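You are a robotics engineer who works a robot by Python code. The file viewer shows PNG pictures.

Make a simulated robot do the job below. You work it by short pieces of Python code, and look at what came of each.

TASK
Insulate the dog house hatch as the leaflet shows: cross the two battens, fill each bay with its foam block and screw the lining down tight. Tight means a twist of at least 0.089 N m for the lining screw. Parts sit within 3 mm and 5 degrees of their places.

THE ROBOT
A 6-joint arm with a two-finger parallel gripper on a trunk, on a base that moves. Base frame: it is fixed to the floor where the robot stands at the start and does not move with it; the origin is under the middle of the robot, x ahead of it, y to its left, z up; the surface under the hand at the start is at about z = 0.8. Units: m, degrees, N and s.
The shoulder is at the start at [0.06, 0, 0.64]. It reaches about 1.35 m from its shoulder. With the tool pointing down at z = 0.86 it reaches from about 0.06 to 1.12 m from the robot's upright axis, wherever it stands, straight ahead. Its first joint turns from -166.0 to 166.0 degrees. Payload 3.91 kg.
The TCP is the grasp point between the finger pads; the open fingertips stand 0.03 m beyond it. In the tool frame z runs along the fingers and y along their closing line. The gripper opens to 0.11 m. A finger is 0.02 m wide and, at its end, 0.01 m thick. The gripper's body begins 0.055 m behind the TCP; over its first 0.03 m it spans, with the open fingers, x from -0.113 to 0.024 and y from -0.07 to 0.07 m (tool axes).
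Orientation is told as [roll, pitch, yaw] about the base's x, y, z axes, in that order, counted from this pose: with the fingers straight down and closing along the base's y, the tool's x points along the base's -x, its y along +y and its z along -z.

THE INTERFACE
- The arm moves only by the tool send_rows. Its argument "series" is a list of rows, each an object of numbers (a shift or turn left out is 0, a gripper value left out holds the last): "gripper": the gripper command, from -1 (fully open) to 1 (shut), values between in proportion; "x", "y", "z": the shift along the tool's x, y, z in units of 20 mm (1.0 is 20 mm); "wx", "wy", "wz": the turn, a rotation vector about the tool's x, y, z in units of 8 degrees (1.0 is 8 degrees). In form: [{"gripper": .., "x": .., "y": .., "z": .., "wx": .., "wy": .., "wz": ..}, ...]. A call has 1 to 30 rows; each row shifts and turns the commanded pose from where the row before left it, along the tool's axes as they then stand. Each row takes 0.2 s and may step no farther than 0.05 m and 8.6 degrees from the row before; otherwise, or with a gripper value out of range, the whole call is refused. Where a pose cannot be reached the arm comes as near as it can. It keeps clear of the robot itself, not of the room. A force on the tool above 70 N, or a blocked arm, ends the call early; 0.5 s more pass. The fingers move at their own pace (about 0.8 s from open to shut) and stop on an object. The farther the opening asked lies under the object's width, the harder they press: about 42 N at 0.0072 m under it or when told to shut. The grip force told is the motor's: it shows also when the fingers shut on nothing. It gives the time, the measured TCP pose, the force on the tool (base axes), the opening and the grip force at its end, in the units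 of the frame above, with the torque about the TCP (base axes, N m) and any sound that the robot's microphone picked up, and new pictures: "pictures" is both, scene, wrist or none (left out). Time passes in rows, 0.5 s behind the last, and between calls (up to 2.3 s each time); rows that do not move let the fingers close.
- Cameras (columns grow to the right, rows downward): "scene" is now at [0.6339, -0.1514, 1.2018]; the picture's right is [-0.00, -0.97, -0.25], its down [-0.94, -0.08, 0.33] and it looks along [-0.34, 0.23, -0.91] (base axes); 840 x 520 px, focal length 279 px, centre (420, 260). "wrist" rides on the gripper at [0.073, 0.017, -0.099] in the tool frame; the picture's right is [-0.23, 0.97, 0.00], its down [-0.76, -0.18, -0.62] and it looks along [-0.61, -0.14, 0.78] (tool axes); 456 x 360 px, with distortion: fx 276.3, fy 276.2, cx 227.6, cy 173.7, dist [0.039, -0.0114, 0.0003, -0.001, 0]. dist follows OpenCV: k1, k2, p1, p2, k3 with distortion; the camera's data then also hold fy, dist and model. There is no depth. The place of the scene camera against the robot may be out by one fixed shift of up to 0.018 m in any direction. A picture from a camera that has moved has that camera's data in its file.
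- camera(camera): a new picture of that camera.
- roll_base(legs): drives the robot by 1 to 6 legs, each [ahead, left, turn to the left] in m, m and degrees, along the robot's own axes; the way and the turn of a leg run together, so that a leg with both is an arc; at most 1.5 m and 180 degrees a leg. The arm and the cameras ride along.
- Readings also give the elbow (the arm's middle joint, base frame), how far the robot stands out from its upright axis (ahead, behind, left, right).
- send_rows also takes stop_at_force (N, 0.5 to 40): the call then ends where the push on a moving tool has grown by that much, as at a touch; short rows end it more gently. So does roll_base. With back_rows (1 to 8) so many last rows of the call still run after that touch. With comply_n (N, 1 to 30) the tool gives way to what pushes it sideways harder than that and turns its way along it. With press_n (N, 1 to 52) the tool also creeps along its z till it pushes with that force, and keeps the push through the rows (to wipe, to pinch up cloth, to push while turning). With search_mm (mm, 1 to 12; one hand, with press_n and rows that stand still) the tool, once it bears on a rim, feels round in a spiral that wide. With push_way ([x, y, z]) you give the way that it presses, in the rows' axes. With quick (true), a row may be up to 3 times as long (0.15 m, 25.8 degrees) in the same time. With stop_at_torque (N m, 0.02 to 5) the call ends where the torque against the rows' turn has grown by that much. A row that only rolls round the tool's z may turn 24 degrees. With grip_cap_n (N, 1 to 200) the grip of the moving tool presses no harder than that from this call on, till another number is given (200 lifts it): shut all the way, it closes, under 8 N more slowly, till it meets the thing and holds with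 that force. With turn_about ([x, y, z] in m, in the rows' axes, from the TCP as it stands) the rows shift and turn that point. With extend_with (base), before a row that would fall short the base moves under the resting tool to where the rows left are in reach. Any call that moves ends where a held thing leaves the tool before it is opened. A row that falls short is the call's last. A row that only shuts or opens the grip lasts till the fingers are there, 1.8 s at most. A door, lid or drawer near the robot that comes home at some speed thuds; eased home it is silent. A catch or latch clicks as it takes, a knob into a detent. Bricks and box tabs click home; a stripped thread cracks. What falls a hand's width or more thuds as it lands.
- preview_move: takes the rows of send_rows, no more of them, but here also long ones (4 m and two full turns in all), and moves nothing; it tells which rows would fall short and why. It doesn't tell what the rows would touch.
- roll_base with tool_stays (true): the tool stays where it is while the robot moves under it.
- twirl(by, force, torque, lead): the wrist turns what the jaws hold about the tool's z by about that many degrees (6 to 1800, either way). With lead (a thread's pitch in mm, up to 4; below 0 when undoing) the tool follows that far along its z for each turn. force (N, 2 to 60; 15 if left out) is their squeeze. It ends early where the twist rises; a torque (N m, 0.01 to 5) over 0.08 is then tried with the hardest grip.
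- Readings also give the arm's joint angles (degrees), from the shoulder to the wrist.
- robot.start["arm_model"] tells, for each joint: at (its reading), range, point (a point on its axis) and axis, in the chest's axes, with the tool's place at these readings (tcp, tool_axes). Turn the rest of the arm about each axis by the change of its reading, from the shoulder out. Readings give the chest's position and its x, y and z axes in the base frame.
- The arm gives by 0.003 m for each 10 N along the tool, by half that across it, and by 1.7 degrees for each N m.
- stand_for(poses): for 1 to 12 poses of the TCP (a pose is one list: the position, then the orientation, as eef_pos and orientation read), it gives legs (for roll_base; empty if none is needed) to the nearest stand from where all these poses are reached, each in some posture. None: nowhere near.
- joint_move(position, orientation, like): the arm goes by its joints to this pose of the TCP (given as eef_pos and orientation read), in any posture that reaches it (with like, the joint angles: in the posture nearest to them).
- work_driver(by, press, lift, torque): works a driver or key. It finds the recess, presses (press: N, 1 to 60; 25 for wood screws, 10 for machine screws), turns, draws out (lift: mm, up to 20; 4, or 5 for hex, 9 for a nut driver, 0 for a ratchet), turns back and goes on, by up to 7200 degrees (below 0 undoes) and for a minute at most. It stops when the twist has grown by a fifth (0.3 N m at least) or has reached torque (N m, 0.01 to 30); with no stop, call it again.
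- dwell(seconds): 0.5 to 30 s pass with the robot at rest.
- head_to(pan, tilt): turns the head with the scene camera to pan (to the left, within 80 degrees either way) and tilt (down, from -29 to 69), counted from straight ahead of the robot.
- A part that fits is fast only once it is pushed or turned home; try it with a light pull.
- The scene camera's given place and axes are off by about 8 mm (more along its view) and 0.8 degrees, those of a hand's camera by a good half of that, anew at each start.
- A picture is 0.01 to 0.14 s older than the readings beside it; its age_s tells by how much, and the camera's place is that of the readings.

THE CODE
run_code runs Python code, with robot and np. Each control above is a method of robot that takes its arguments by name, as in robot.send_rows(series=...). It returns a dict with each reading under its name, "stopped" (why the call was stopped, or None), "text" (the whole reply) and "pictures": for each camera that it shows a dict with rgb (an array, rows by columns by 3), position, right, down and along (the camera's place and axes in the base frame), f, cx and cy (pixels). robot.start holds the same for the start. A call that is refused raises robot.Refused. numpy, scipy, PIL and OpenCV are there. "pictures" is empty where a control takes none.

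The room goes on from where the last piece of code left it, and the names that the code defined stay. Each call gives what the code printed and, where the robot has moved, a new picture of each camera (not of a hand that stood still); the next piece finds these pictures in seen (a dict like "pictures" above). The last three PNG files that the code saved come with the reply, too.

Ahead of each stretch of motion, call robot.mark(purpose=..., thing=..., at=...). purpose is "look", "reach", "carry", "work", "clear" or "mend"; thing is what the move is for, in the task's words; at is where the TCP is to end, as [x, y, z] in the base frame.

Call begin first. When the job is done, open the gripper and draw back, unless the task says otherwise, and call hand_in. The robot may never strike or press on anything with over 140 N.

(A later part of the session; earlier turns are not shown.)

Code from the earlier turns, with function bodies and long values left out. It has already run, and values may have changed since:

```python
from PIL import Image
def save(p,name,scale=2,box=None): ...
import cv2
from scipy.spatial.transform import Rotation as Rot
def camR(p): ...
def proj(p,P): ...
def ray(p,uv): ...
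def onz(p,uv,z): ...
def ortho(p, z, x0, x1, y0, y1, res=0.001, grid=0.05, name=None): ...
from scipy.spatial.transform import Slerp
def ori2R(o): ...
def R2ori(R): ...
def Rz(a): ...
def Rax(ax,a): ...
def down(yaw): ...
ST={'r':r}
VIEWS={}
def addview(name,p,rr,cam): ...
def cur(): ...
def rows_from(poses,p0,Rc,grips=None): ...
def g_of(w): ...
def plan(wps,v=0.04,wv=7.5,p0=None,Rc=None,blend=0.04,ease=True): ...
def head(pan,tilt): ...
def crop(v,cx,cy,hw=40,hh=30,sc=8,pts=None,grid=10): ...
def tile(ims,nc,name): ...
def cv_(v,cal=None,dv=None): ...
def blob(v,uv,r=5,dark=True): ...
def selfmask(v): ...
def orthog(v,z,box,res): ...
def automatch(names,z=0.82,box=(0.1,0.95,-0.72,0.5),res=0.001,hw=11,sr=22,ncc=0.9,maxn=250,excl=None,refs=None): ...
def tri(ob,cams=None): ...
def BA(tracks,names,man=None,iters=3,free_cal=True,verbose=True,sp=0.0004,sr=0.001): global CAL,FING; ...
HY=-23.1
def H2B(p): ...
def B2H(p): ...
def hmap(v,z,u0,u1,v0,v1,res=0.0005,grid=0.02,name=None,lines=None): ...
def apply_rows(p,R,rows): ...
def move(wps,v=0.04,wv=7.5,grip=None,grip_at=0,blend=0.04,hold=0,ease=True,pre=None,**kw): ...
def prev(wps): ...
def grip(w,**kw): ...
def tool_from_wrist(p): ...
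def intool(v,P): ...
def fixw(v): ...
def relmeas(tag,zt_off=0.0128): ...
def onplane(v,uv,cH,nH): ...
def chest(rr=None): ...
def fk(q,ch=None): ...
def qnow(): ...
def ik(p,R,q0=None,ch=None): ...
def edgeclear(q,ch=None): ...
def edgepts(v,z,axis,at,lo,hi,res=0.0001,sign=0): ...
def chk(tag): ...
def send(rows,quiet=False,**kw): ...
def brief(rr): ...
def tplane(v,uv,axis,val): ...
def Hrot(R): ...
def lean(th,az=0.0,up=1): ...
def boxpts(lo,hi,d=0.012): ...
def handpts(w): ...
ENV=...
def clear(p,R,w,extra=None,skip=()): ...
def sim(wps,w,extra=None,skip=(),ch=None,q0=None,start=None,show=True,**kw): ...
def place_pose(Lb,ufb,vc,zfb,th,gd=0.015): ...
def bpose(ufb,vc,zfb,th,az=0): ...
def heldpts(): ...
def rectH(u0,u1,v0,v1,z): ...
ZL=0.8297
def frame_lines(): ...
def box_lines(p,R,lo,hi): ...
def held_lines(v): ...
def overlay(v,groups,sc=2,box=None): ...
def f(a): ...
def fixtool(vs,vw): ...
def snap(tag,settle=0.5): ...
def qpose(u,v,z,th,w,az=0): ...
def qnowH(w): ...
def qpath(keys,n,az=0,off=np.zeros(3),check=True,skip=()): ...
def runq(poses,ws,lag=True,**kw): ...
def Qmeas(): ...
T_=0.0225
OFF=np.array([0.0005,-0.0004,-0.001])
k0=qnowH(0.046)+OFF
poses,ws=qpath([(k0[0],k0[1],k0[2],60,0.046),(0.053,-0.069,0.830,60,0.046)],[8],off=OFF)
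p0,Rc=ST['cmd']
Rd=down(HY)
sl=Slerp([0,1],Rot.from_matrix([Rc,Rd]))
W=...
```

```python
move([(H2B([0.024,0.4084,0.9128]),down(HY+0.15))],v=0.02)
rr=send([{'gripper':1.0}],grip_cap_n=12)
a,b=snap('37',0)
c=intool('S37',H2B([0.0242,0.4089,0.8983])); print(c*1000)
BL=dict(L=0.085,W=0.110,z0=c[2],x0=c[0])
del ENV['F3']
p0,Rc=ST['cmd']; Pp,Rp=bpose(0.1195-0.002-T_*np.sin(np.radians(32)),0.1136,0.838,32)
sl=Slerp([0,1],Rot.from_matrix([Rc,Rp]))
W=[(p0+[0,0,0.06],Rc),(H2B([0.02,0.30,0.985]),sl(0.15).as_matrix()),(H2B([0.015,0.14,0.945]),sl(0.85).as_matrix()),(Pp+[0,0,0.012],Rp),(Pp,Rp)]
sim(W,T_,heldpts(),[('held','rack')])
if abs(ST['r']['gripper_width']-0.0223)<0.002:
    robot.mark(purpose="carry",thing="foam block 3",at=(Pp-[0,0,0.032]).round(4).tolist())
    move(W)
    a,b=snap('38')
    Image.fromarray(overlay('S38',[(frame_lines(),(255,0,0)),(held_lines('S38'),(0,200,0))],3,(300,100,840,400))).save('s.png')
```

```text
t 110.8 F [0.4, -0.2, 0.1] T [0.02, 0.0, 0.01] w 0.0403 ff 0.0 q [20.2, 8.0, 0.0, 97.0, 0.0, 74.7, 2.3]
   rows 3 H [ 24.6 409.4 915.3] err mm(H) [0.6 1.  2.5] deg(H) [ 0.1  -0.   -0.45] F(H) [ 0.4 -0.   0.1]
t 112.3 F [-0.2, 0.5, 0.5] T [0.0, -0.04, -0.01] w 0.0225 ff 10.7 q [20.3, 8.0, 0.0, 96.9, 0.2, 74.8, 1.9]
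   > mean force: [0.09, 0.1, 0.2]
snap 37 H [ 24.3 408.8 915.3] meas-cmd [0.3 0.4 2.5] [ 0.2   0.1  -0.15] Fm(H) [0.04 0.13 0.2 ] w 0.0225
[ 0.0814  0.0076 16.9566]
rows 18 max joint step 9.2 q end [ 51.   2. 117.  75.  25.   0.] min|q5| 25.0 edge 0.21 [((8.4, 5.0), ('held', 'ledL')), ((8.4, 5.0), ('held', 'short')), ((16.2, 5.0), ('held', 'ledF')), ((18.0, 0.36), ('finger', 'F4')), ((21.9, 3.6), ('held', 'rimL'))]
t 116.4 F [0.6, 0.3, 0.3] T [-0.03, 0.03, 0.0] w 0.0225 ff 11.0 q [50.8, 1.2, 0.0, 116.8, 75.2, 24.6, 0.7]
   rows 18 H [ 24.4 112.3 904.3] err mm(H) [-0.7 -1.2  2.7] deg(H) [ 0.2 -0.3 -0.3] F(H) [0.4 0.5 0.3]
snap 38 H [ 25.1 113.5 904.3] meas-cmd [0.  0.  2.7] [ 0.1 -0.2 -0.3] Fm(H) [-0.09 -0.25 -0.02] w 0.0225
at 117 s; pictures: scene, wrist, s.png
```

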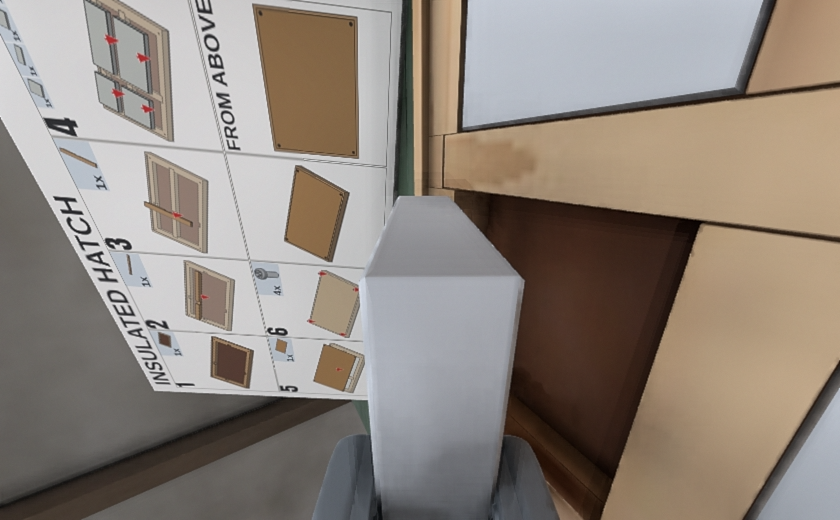

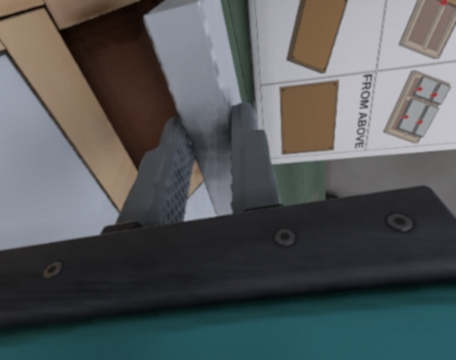

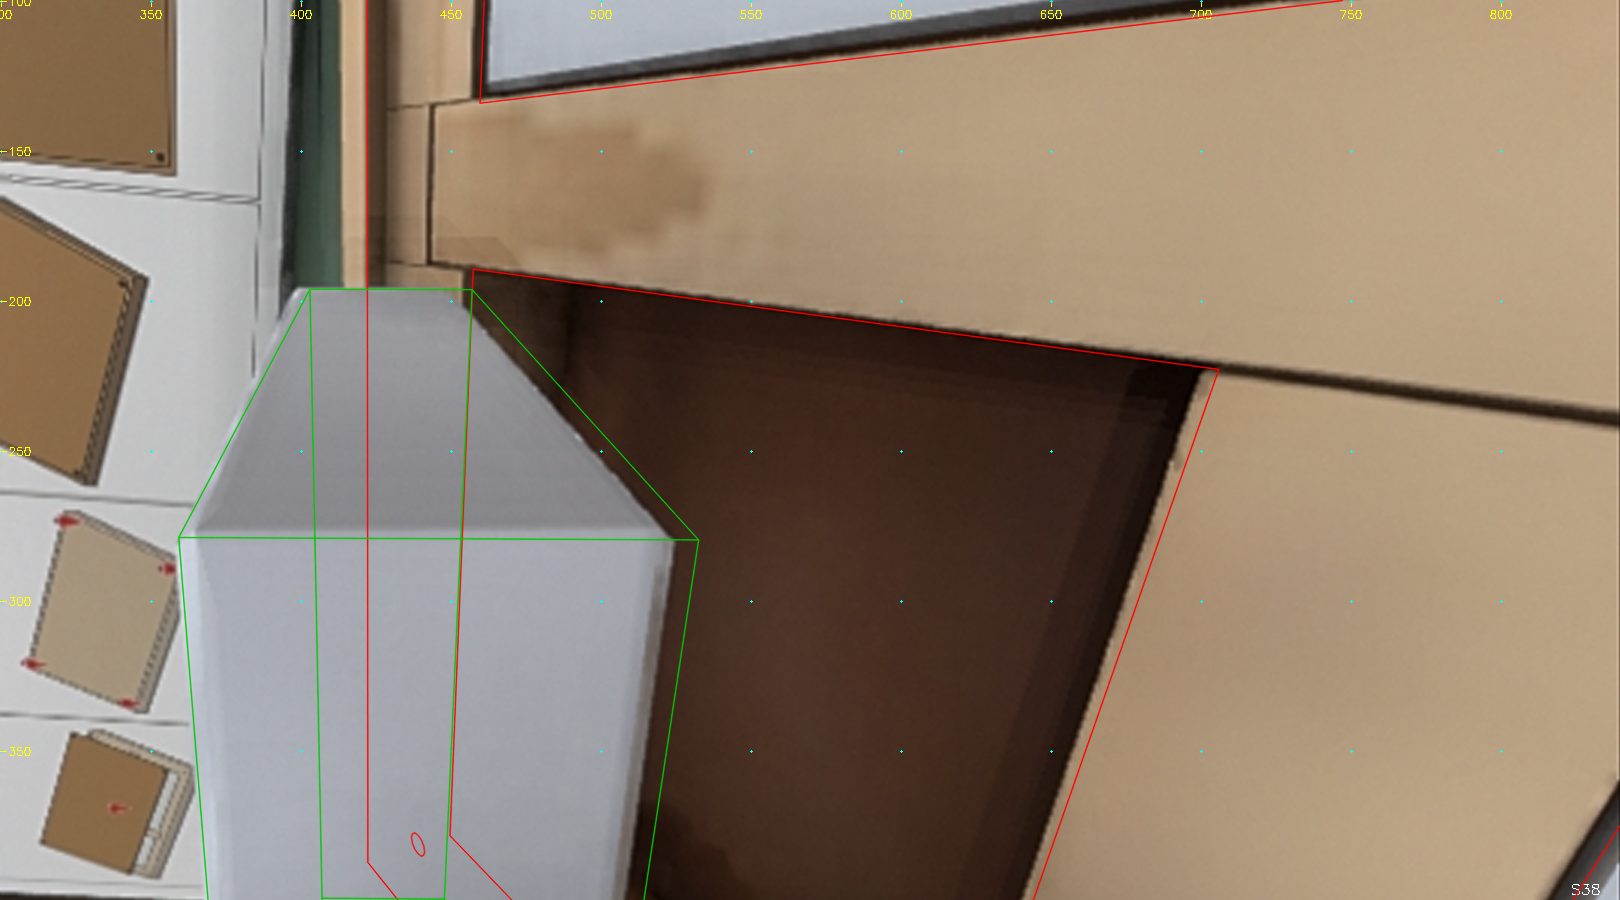

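```python
V=VIEWS['S38']
fc=tplane('S38',[[398,196],[452,196]],2,BL['z0']+BL['L']); nc=tplane('S38',[[365,276],[521,276]],2,BL['z0']); print(fc*1000,nc*1000)
print('block',B2H(V['tp']+np.vstack([fc,nc])@V['tR'].T)*1000)
print('bay',B2H(onz(cv_('S38'),[[454,188.6],[580,204.5],[700,220.5],[641,398]],ZL))*1000)
```

```text
[[-54.8891  13.2668 101.9566]
 [-54.9358  -9.217  101.9566]] [[-55.3029  10.4548  16.9566]
 [-55.4016  -9.7193  16.9566]]
block [[118.4445  58.242  861.763 ]
 [106.5966  58.2907 842.6541]
 [ 44.7203  58.1402 904.1635]
 [ 34.0892  58.1271 887.0175]]
bay [[122.0058  57.2106 829.7   ]
 [ 60.1593  56.9406 829.7   ]
 [ 32.7411  57.0068 829.7   ]
 [ 32.413  108.1727 829.7   ]]
at 117 s; pictures: none, as the robot has not moved
```

```python
p0,Rc=ST['cmd']
move([(p0+Rz(HY)@[-0.0005,0.0002,-0.0335],Rc)],v=0.008,stop_at_force=3)
a,b=snap('39',0); print(Qmeas())
```

```text
t 118.8 F [-0.1, -0.8, -0.1] T [-0.01, 0.0, -0.03] w 0.0225 ff 11.0 q [50.8, 2.6, 0.0, 119.1, 83.0, 24.0, -8.1]
   rows 6 H [ 24.  113.4 870.3] err mm(H) [-0.5 -0.3  2.2] deg(H) [-0.  -0.2 -0.3] F(H) [ 0.2 -0.8 -0.1]
snap 39 H [ 24.2 113.  870.9] meas-cmd [-0.4 -0.7  2.8] [-0.  -0.2 -0.3] Fm(H) [ 0.22 -0.78 -0.1 ] w 0.0225
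[ 43.6 112.9 845.2]
at 119 s; pictures: scene, wrist
```

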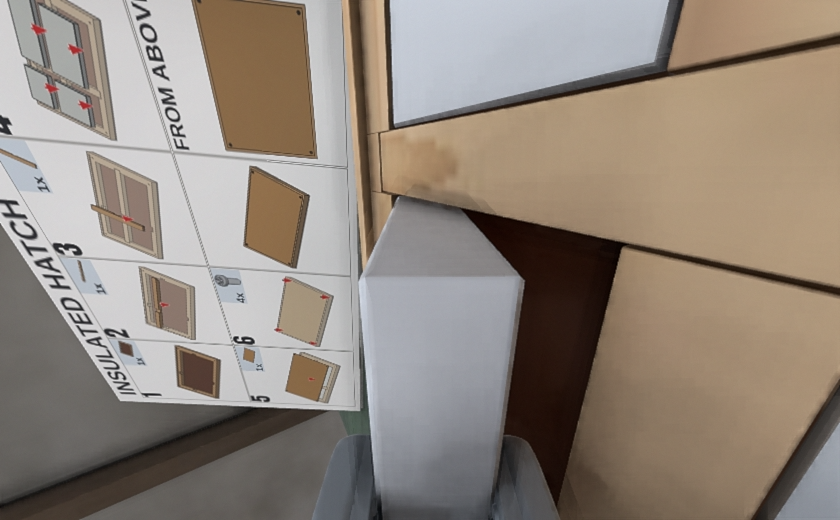

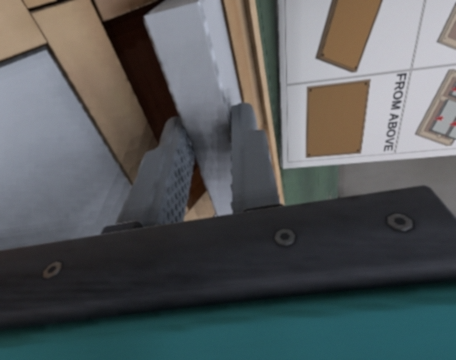

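```python
OFF=np.array([-0.0004,-0.0005,0.0024])
k0=qnowH(0.0225)+OFF; print(k0)
robot.mark(purpose="work",thing="foam block 3",at=qpose(0.053,0.1136,0.834,60,0.046)[0].round(4).tolist())
poses,ws=qpath([(k0[0],k0[1],k0[2],32,0.0235),(0.036,0.1133,0.842,38,0.036),(0.0225,0.1136,0.8412,44,0.046)],[2,3],off=OFF)
runq(poses,ws)
a,b=snap('40',0); print(Qmeas())
save(a,'s.png',1)
k0=qnowH(0.046)+OFF
poses,ws=qpath([(k0[0],k0[1],k0[2],44,0.046),(0.0385,0.1136,0.840,44,0.046)],[4],off=OFF)
if Qmeas()[2]>838.5:
    runq(poses,ws,stop_at_force=5)
    a,b=snap('41',0); print(Qmeas())
```

```text
[0.0437 0.1132 0.845 ]
clear [(4.3, ('finger', 'long')), (9.3, ('finger', 'bay1'))]
t 120.2 F [0.6, -0.1, 0.4] T [-0.04, 0.01, -0.02] w 0.0463 ff 0.1 q [49.9, 2.5, 0.0, 114.6, 46.1, 27.5, 27.8]
snap 40 H [ 17.9 113.8 877.3] meas-cmd [ 0.6 -0.3  1.1] [ 0.2 -0.2 -0.2] Fm(H) [0.59 0.14 0.4 ] w 0.0463
[ 23.4 113.9 839.6]
clear [(3.1, ('finger', 'long')), (11.6, ('finger', 'bay1'))]
t 121.7 F [-1.6, -0.5, 0.9] T [-0.01, 0.05, 0.0] w 0.0465 ff 0.8 q [49.3, 3.4, 0.0, 113.5, 45.1, 27.3, 29.1]
   > stopped in row 4: the force on the tool changed by as much as was asked; the commanded pose now lies on the row's line, as far along as the tool got
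snap 41 H [ 28.9 114.3 877.3] meas-cmd [0.5 0.2 2. ] [ 0.2 -0.  -0.2] Fm(H) [-1.28 -1.09  0.9 ] w 0.0465
[ 34.1 114.4 839.5]
at 122 s; pictures: scene, wrist, s.png
```

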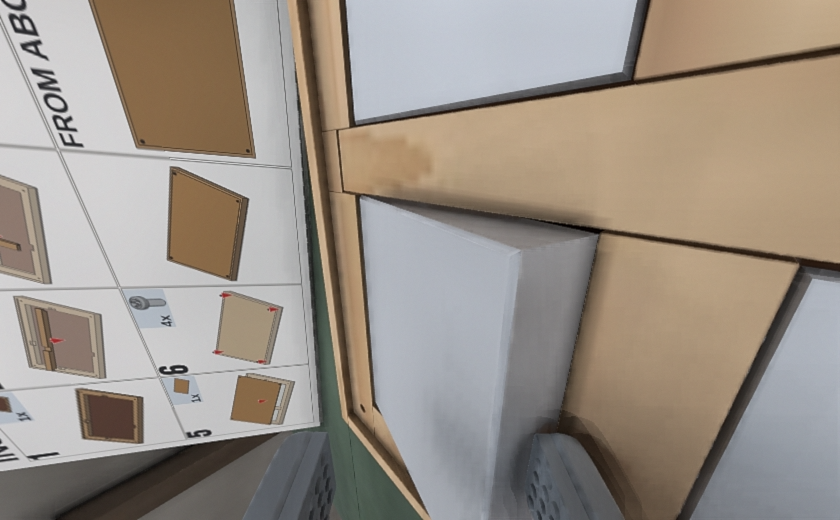

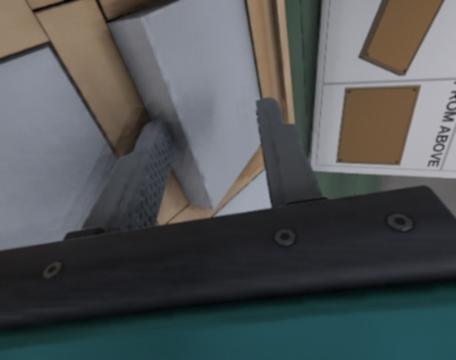

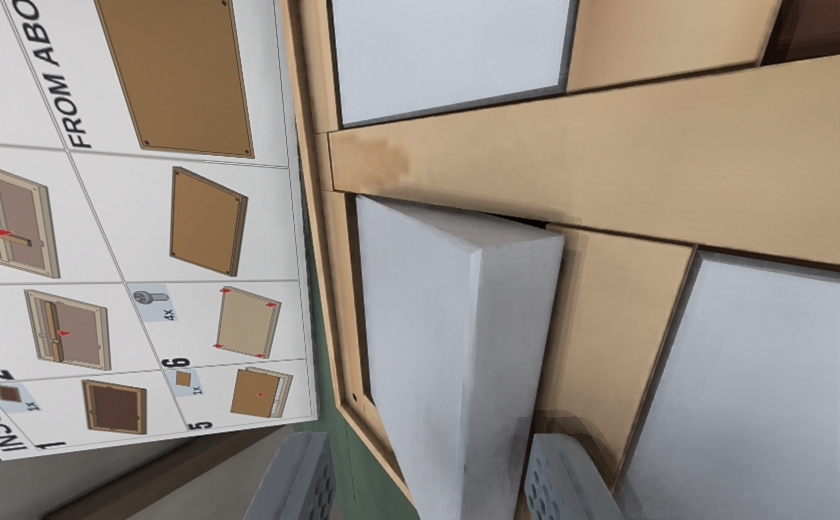

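```python
OFF=np.array([0.0005,0.0,0.002])
k0=qnowH(0.046)+OFF
poses,ws=qpath([(k0[0],k0[1],k0[2],44,0.046),(0.030,0.1136,0.846,46,0.046),(0.033,0.1136,0.864,53,0.046),(0.051,0.1136,0.862,60,0.046)],[1,2,2],off=OFF)
runq(poses,ws)
a,b=snap('42',0); print(Qmeas())
```

```text
clear [(9.4, ('finger', 'long'))]
t 123.1 F [-0.2, 1.0, 0.5] T [0.0, 0.0, 0.03] w 0.0467 ff 0.2 q [46.6, 7.6, 0.0, 102.1, 17.6, 43.4, 56.2]
snap 42 H [ 56.2 113.  899.6] meas-cmd [ 0.8 -0.6  2.2] [ 0.1 -0.1 -0.4] Fm(H) [-0.58  0.84  0.5 ] w 0.0467
[ 50.8 113.1 861.8]
at 123 s; pictures: scene, wrist
```

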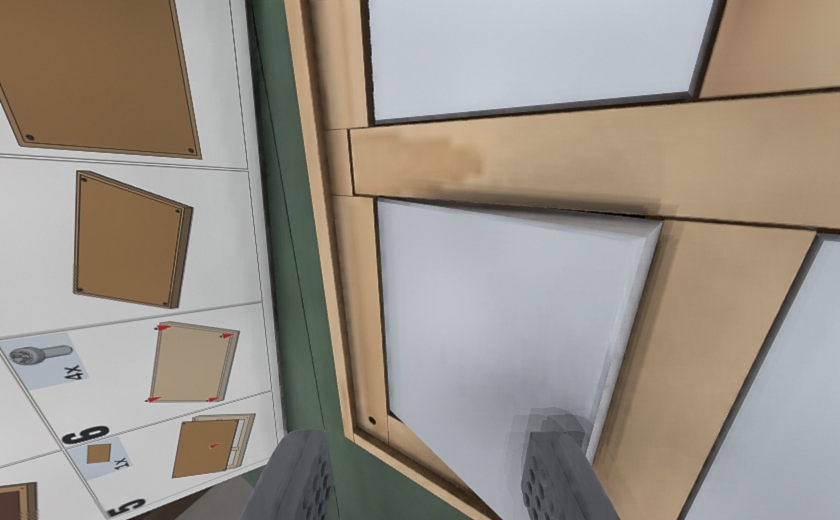

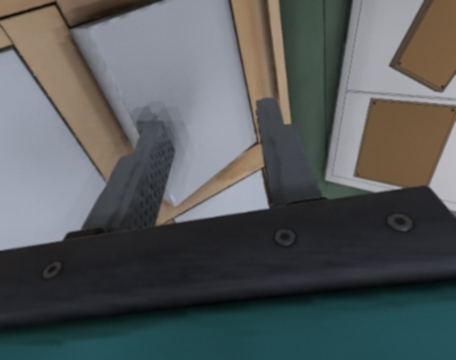

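```python
k0=qnowH(0.046)+OFF
poses,ws=qpath([(k0[0],k0[1],k0[2],60,0.046),(0.053,0.1136,0.831,60,0.046)],[8],off=OFF)
runq(poses,ws,stop_at_force=25)
a,b=snap('43',0); print(Qmeas())
```

```text
clear [(9.1, ('finger', 'long'))]
t 125.0 F [-2.4, -0.2, 6.2] T [0.01, 0.21, 0.02] w 0.0463 ff 0.1 q [46.5, 8.5, 0.0, 104.0, 18.5, 40.6, 55.0]
snap 43 H [ 58.1 113.4 872. ] meas-cmd [ 0.7 -0.2  5.5] [ 0.1 -0.4 -0.3] Fm(H) [-2.13 -1.13  6.2 ] w 0.0463
[ 53.1 113.5 834.2]
at 125 s; pictures: scene, wrist
```

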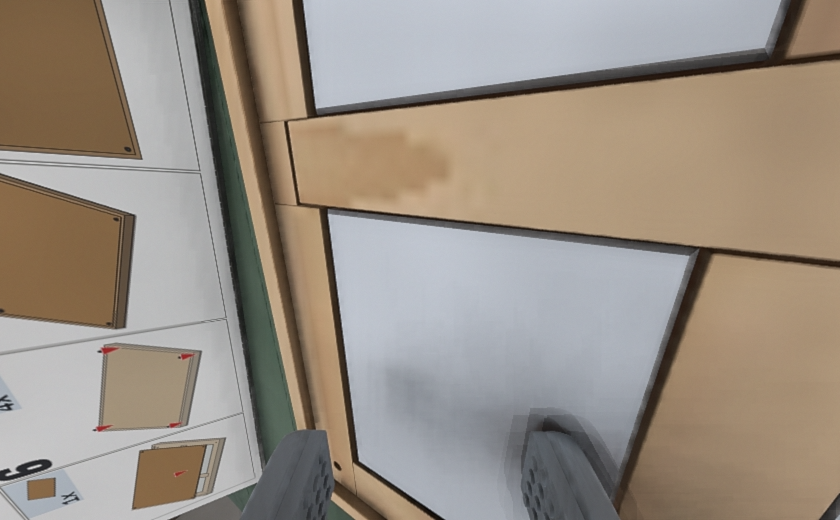

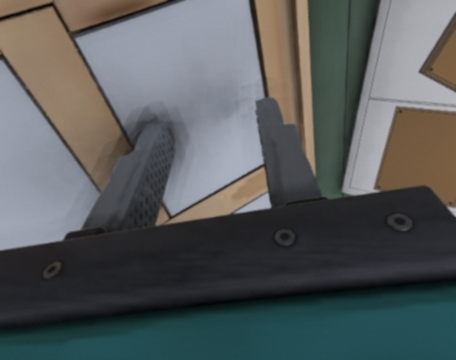

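```python
ENV['bay3']=([0.0317,0.057,0.8],[0.1195,0.17,0.829])
ST['cmd']=(ST['cmd'][0]+[0,0,0.002],ST['cmd'][1])
R4=Rz(HY)@Rax([1,0,0],20)@down(0); G4=H2B([0.0243,0.4646,0.9287])-R4[:,2]*0.03
p0,Rc=ST['cmd']; sl=Slerp([0,1],Rot.from_matrix([Rc,R4]))
W=[(p0+[0,0,0.035],Rc),(H2B([0.035,0.25,0.98]),sl(0.5).as_matrix()),(G4-R4[:,2]*0.075+Rz(HY)@[0,-0.02,0],R4)]
sim(W+[(G4-R4[:,2]*0.04,R4),(G4,R4)],0.04)
robot.mark(purpose="reach",thing="foam block 4",at=G4.round(4).tolist())
move(W,grip=0.04,grip_at=1)
a,b=snap('44')
save(a,'s.png',1.5)
```

```text
rows 17 max joint step 6.5 q end [22.  8. 94. 20. 78. -4.] min|q5| 43.0 edge 0.267 [((5.2, 5.0), ('palm', 'lining')), ((6.4, 5.0), ('finger', 'F4')), ((13.7, 5.0), ('finger', 'lining')), ((14.6, 5.0), ('head', 'lining')), ((19.2, 0.6), ('finger', 'bay3')), ((23.7, 0.6), ('finger', 'long'))]
t 128.4 F [-0.3, 0.7, 0.0] T [0.02, 0.0, -0.01] w 0.0404 ff 0.1 q [26.1, 7.2, 0.0, 87.4, 19.7, 86.4, -5.1]
   rows 15 H [  25.3  407.9 1026.6] err mm(H) [ 1.  -0.8 -0.8] deg(H) [-0.3 -0.2 -0.1] F(H) [-0.6  0.5  0. ]
snap 44 H [  25.5  408.8 1027.1] meas-cmd [ 1.2  0.1 -0.3] [-0.2 -0.2 -0.2] Fm(H) [-0.2   0.31 -0.1 ] w 0.0404
at 129 s; pictures: scene, wrist, s.png
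```

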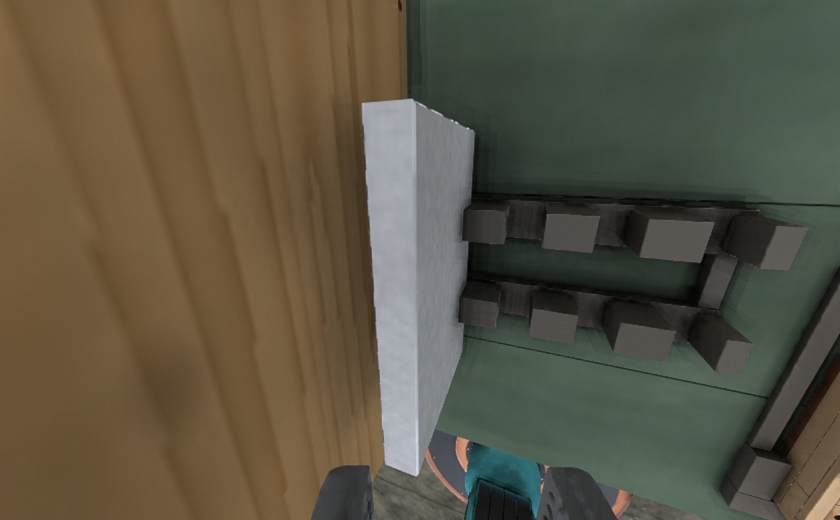

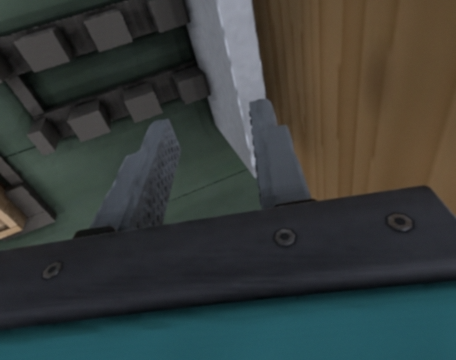

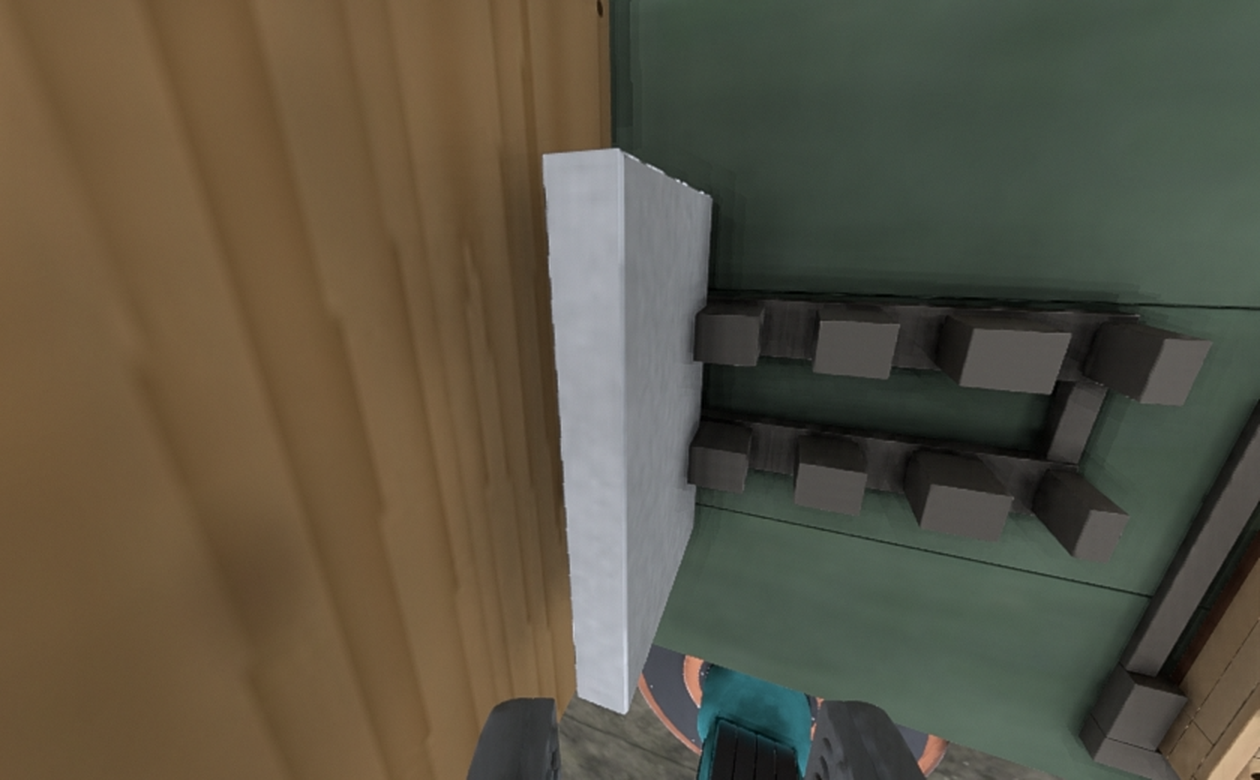

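```python
def vmap(v,vv,u0,u1,z0,z1,res=0.0007,grid=0.02):
    c=cv_(v); us=np.arange(u0,u1,res); zs=np.arange(z1,z0,-res); Z,U=np.meshgrid(zs,us,indexing='ij')
    uv=proj(c,H2B(np.stack([U.ravel(),np.full(U.size,vv),Z.ravel()],1))).astype(np.float32)
    im=cv2.remap(c['rgb'],uv[:,0].reshape(U.shape),uv[:,1].reshape(U.shape),cv2.INTER_CUBIC).copy()
    for z in np.arange(np.ceil(z0/grid)*grid,z1,grid):
        r_=int(round((z1-z)/res)); cv2.putText(im,'%d'%round(z*1000),(2,r_+4),0,0.35,(255,255,0),1)
        for u in np.arange(np.ceil(u0/grid)*grid,u1,grid): cv2.circle(im,(int(round((u-u0)/res)),r_),1,(0,255,255),-1)
    for u in np.arange(np.ceil(u0/grid/2)*grid*2,u1,grid*2): cv2.putText(im,'%d'%round(u*1000),(int((u-u0)/res)-10,12),0,0.35,(255,255,0),1)
    cv2.putText(im,c['name'],(im.shape[1]-50,im.shape[0]-6),0,0.5,(255,255,255),1)
    return im
tile([vmap(n,0.5065,-0.2,0.24,0.8,1.12,0.0007) for n in('S2','S44','W44','S0','S22','S19')],3,'t.png')
print('F4 top',(B2H(onz(cv_('S44'),[[362,103],[414,99],[385,464],[417,476]],0.9383))*1000).round(1))
print('posts',[(B2H(tri({'S44':a,'S36':b}))*1000).round(1) for a,b in (((643,223),(595,234)),((638,257),(587,284)),((703,262),(654,284)),((764,225),(720,234)))])
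```

```text
F4 top [[123.8 474.4 938.3]
 [123.8 452.8 938.3]
 [-76.7 474.4 938.3]
 [-76.1 452.9 938.3]]
posts [array([ 70.3, 345.5, 851.8]), array([ 48.1, 343.1, 850.2]), array([ 48. , 312. , 848.9]), array([ 71.9, 295.7, 853.3])]
at 129 s; pictures: t.png
```

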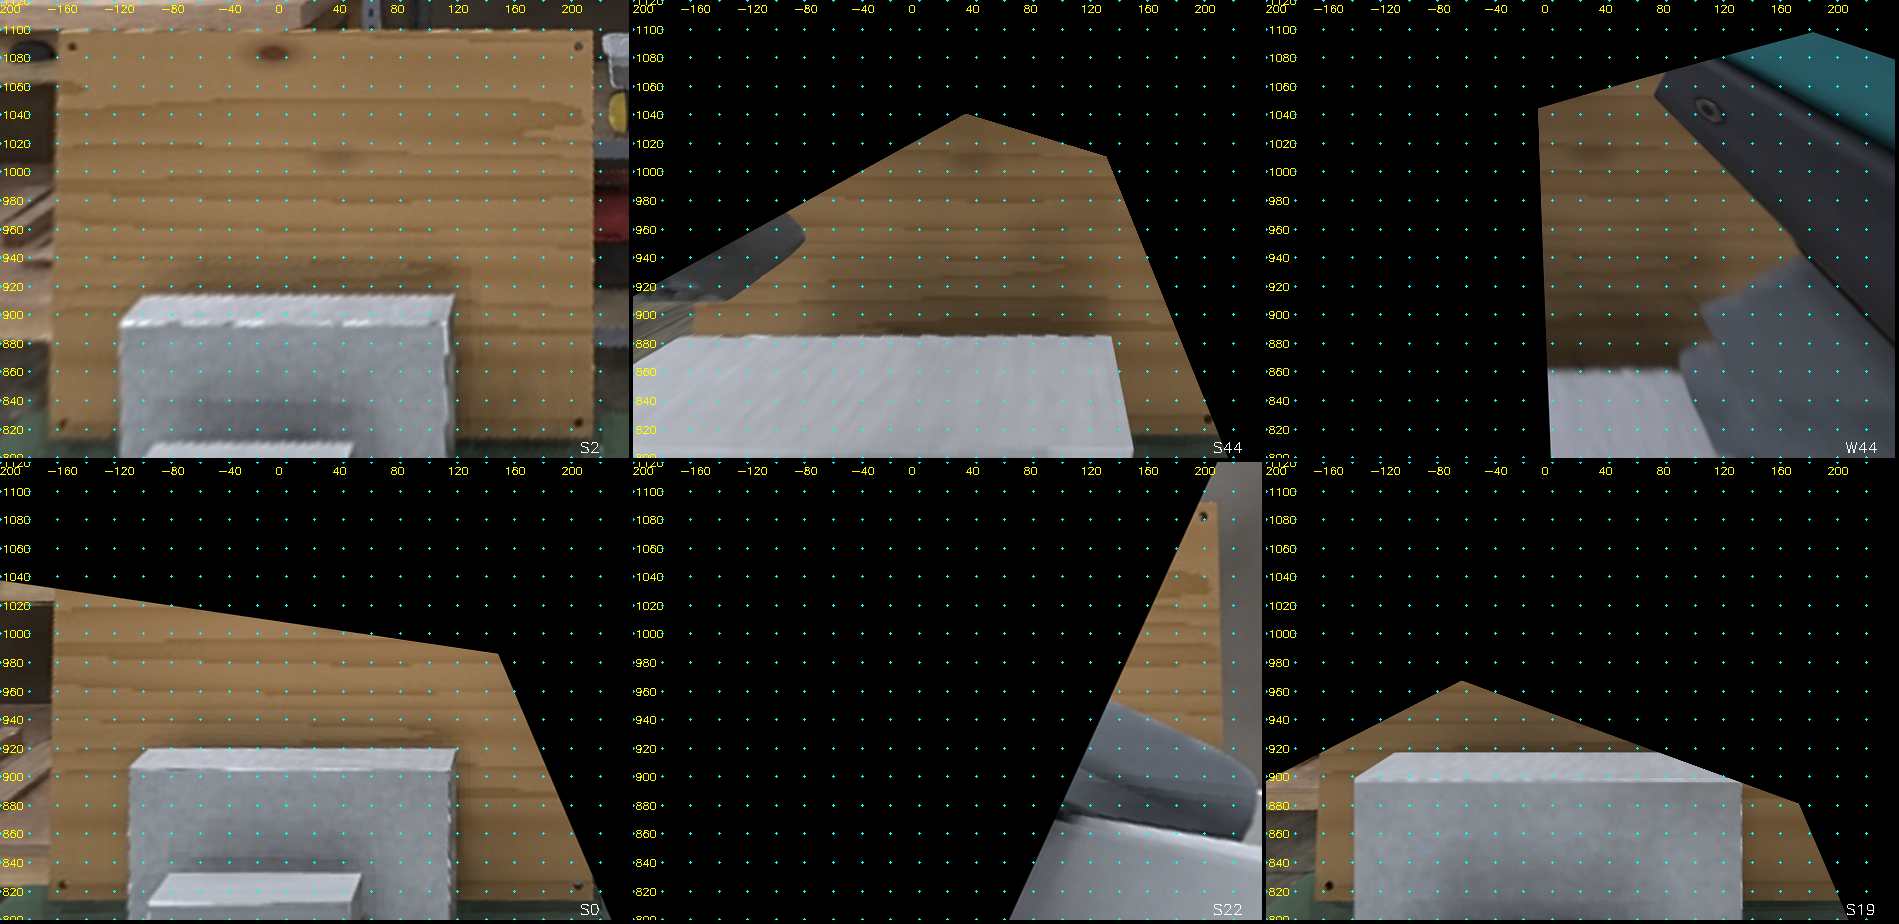

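```python
o={'S2':blob('S2',(329,116),4),'S22':blob('S22',(209,514),4)}; P=tri(o); print(B2H(P)*1000,{n:(proj(cv_(n),P)[0]-u).round(1) for n,u in o.items()})
o={'S2':(358.5,227),'S44':(178,395)}; P=tri(o); print(B2H(P)*1000)
ENV['lining']=([-0.166,0.5065,0.813],[0.215,0.52,0.9]); ENV['lining2']=([-0.166,0.509,0.9],[0.215,0.52,0.98]); ENV['lining3']=([-0.166,0.5125,0.98],[0.215,0.525,1.095])
ph=16; h=0.014
R4=Rz(HY)@Rax([1,0,0],ph)@down(0); w4=T_*np.cos(np.radians(ph))+h*np.sin(np.radians(ph))
G4=H2B([0.0239,0.4525,0.9383-h])+R4[:,1]*w4/2-R4[:,2]*0.03; print(B2H(G4)*1000,w4)
W=[(G4-R4[:,2]*0.035,R4),(G4,R4)]
sim(W,0.038);
```

```text
[ 204.5389  513.7523 1084.9816] {'S2': array([ 0.1, -0.1]), 'S22': array([-0.1,  0.1])}
[  38.7202  502.3316 1011.4231]
[ 23.9    456.4809 956.6505] 0.02548731114005016
rows 4 max joint step 3.0 q end [21.  8. 94. 16. 78. -2.] min|q5| 78.0 edge 0.354 [((3.9, 2.0), ('palm', 'lining3')), ((5.7, 2.0), ('finger', 'F4')), ((13.5, 2.0), ('head', 'lining3')), ((16.4, 2.0), ('finger', 'lining2'))]
at 129 s; pictures: none, as the robot has not moved
```

```python
ph=17
R4=Rz(HY)@Rax([1,0,0],ph)@down(0.15); w4=T_*np.cos(np.radians(ph))+h*np.sin(np.radians(ph))
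G4=H2B([0.0239,0.4525,0.9383-h])+R4[:,1]*w4/2-R4[:,2]*0.03
OFF=np.array([0.001,0.0005,-0.0002]); Gc=G4-Rz(HY)@OFF
move([(Gc-R4[:,2]*0.04,R4)],v=0.03)
move([(Gc,R4)],v=0.008,stop_at_force=3)
a,b=snap('45',0); print(B2H(G4)*1000)
```

```text
t 129.9 F [0.1, -0.3, -0.1] T [-0.05, 0.0, 0.02] w 0.0404 ff 0.0 q [22.4, 7.1, 0.0, 90.6, 17.3, 82.3, -2.3]
   rows 3 H [ 24.8 443.7 994. ] err mm(H) [ 1.9 -0.1 -1.2] deg(H) [ 0.2   0.04 -0.34] F(H) [ 0.2 -0.2 -0.1]
t 132.0 F [0.2, 0.3, -0.6] T [0.01, 0.0, 0.0] w 0.0404 ff 0.1 q [21.4, 7.4, 0.0, 94.2, 17.6, 78.3, -2.5]
   rows 7 H [ 22.8 454.7 957.6] err mm(H) [-0.  -0.8  0.7] deg(H) [ 0.2   0.04 -0.34] F(H) [ 0.1  0.4 -0.6]
snap 45 H [ 23.8 454.9 957.5] meas-cmd [ 0.9 -0.5  0.6] [ 0.2   0.04 -0.34] Fm(H) [ 0.07  0.35 -0.6 ] w 0.0404
[ 23.8665 455.9743 956.733 ]
at 132 s; pictures: scene, wrist
```

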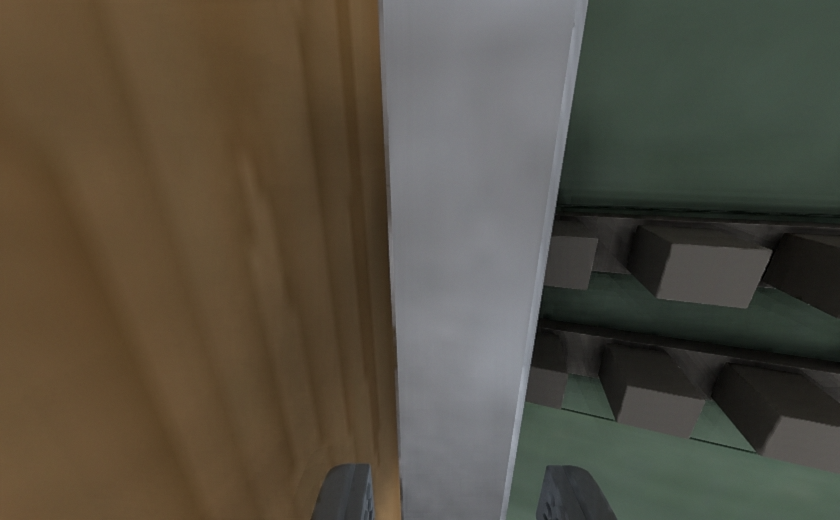

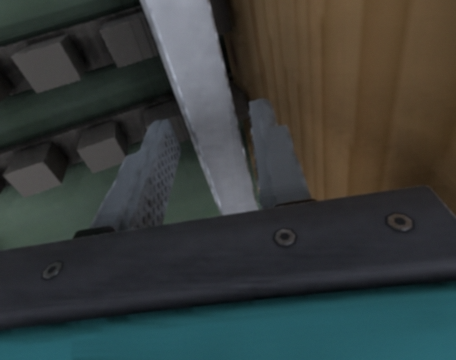

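```python
rr=send([{'gripper':1.0}],grip_cap_n=7)
a,b=snap('46',0); save(a,'s.png',1); save(b,'w.png',1.5)
robot.mark(purpose="carry",thing="foam block 4",at=H2B([-0.128,-0.068,0.875]).round(4).tolist())
p0,Rc=ST['cmd']; Hm=Rz(HY)
if 0.02<ST['r']['gripper_width']<0.03:
    move([(p0+Hm@[0,-0.002,0.022],Rc),(p0+Hm@[0,-0.017,0.046],Rc),(p0+Hm@[0,-0.05,0.065],Rc)],v=0.012,blend=0.01,stop_at_force=6)
    a,b=snap('47',0)
```

```text
t 133.3 F [0.3, -0.6, 0.0] T [0.01, -0.01, 0.01] w 0.0248 ff 9.7 q [21.4, 7.4, 0.0, 94.1, 17.4, 78.4, -2.4]
   > mean force: [-0.04, 0.07, 0.21]
snap 46 H [ 23.9 455.2 957.7] meas-cmd [ 1.1 -0.2  0.8] [ 0.1   0.04 -0.34] Fm(H) [-0.06  0.05  0.21] w 0.0248
t 137.5 F [-0.4, -0.9, 0.1] T [0.0, 0.01, 0.01] w 0.0241 ff 6.8 q [25.5, 7.1, 0.0, 87.6, 17.1, 86.1, -4.3]
   rows 9 H [  24.   405.9 1023.3] err mm(H) [1.1 0.4 1.4] deg(H) [ 0.1   0.04 -0.34] F(H) [-0.  -1.   0.1]
snap 47 H [  24.3  406.3 1023.5] meas-cmd [1.5 0.9 1.5] [ 0.1   0.04 -0.34] Fm(H) [-0.01 -0.98  0.1 ] w 0.0241
at 138 s; pictures: scene, wrist, s.png, w.png
```

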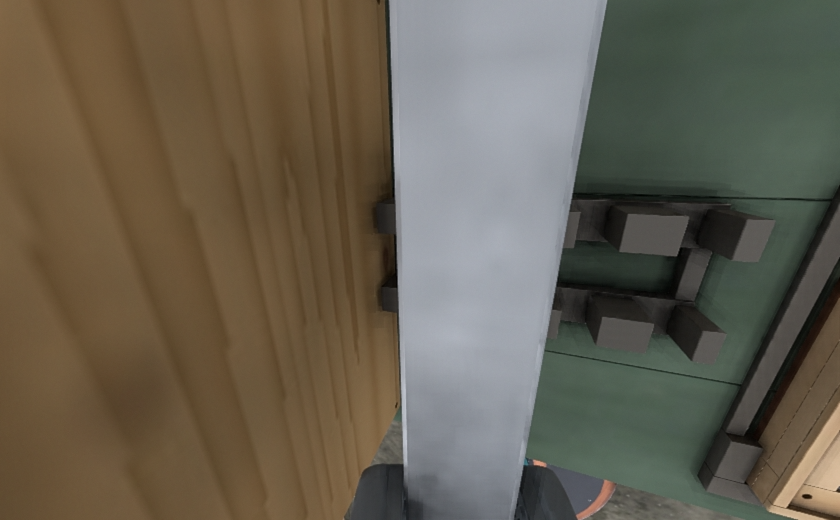

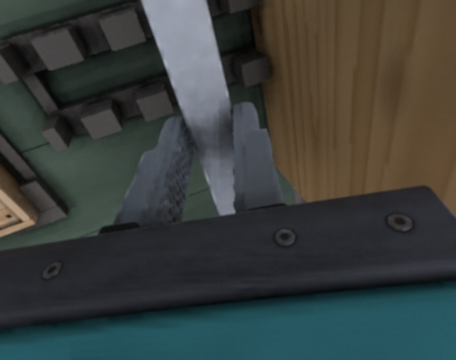

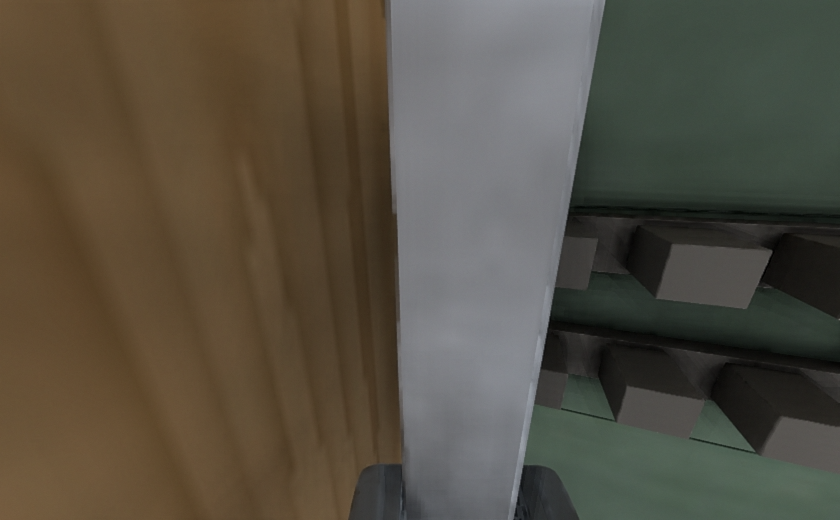

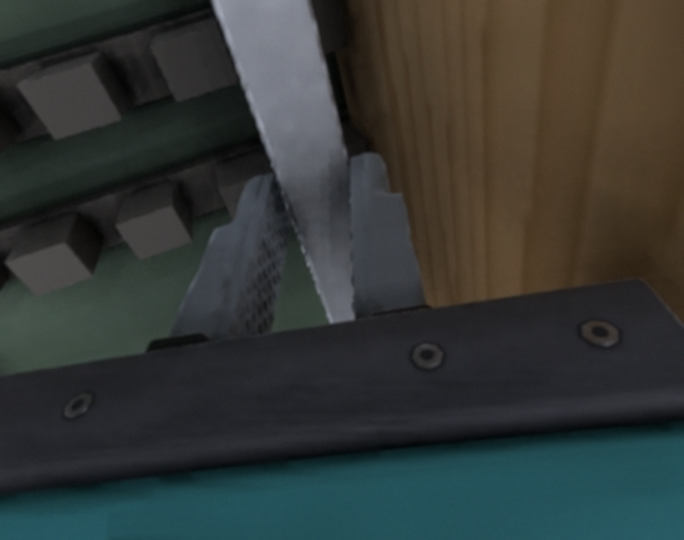

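```python
rr=send([{'gripper':1.0},{'x':0.0},{'x':0.0}],grip_cap_n=16)
a,b=snap('48',1.0)
```

```text
t 138.2 F [-0.5, -0.2, 0.0] T [0.01, 0.02, -0.04] w 0.0237 ff 15.4 q [25.5, 7.0, 0.0, 87.8, 17.2, 85.7, -4.5]
   > mean force: [0.08, 0.01, -0.46]
snap 48 H [  24.4  406.7 1023.3] meas-cmd [1.5 1.2 1.4] [ 0.1  -0.36 -0.34] Fm(H) [ 0.16  0.04 -0.24] w 0.0237
at 139 s; pictures: scene, wrist
```

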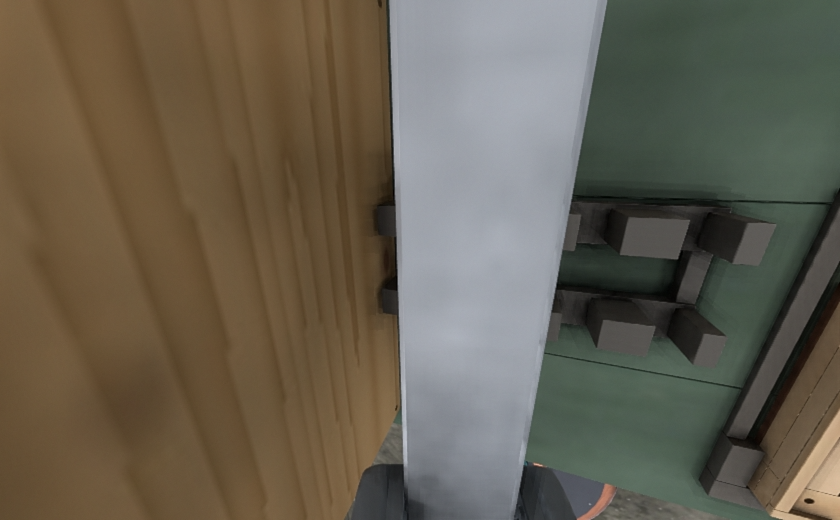

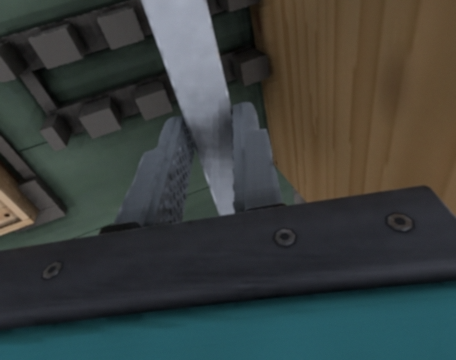

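```python
head(0,-3)
a,b=snap('49',0)
save(a,'s.png',2)
```

```text
snap 49 H [  24.4  406.7 1023.3] meas-cmd [1.6 1.2 1.4] [ 0.1  -0.36 -0.34] Fm(H) [-0.68  0.58 -0.8 ] w 0.0237
at 140 s; pictures: scene, wrist, s.png
```

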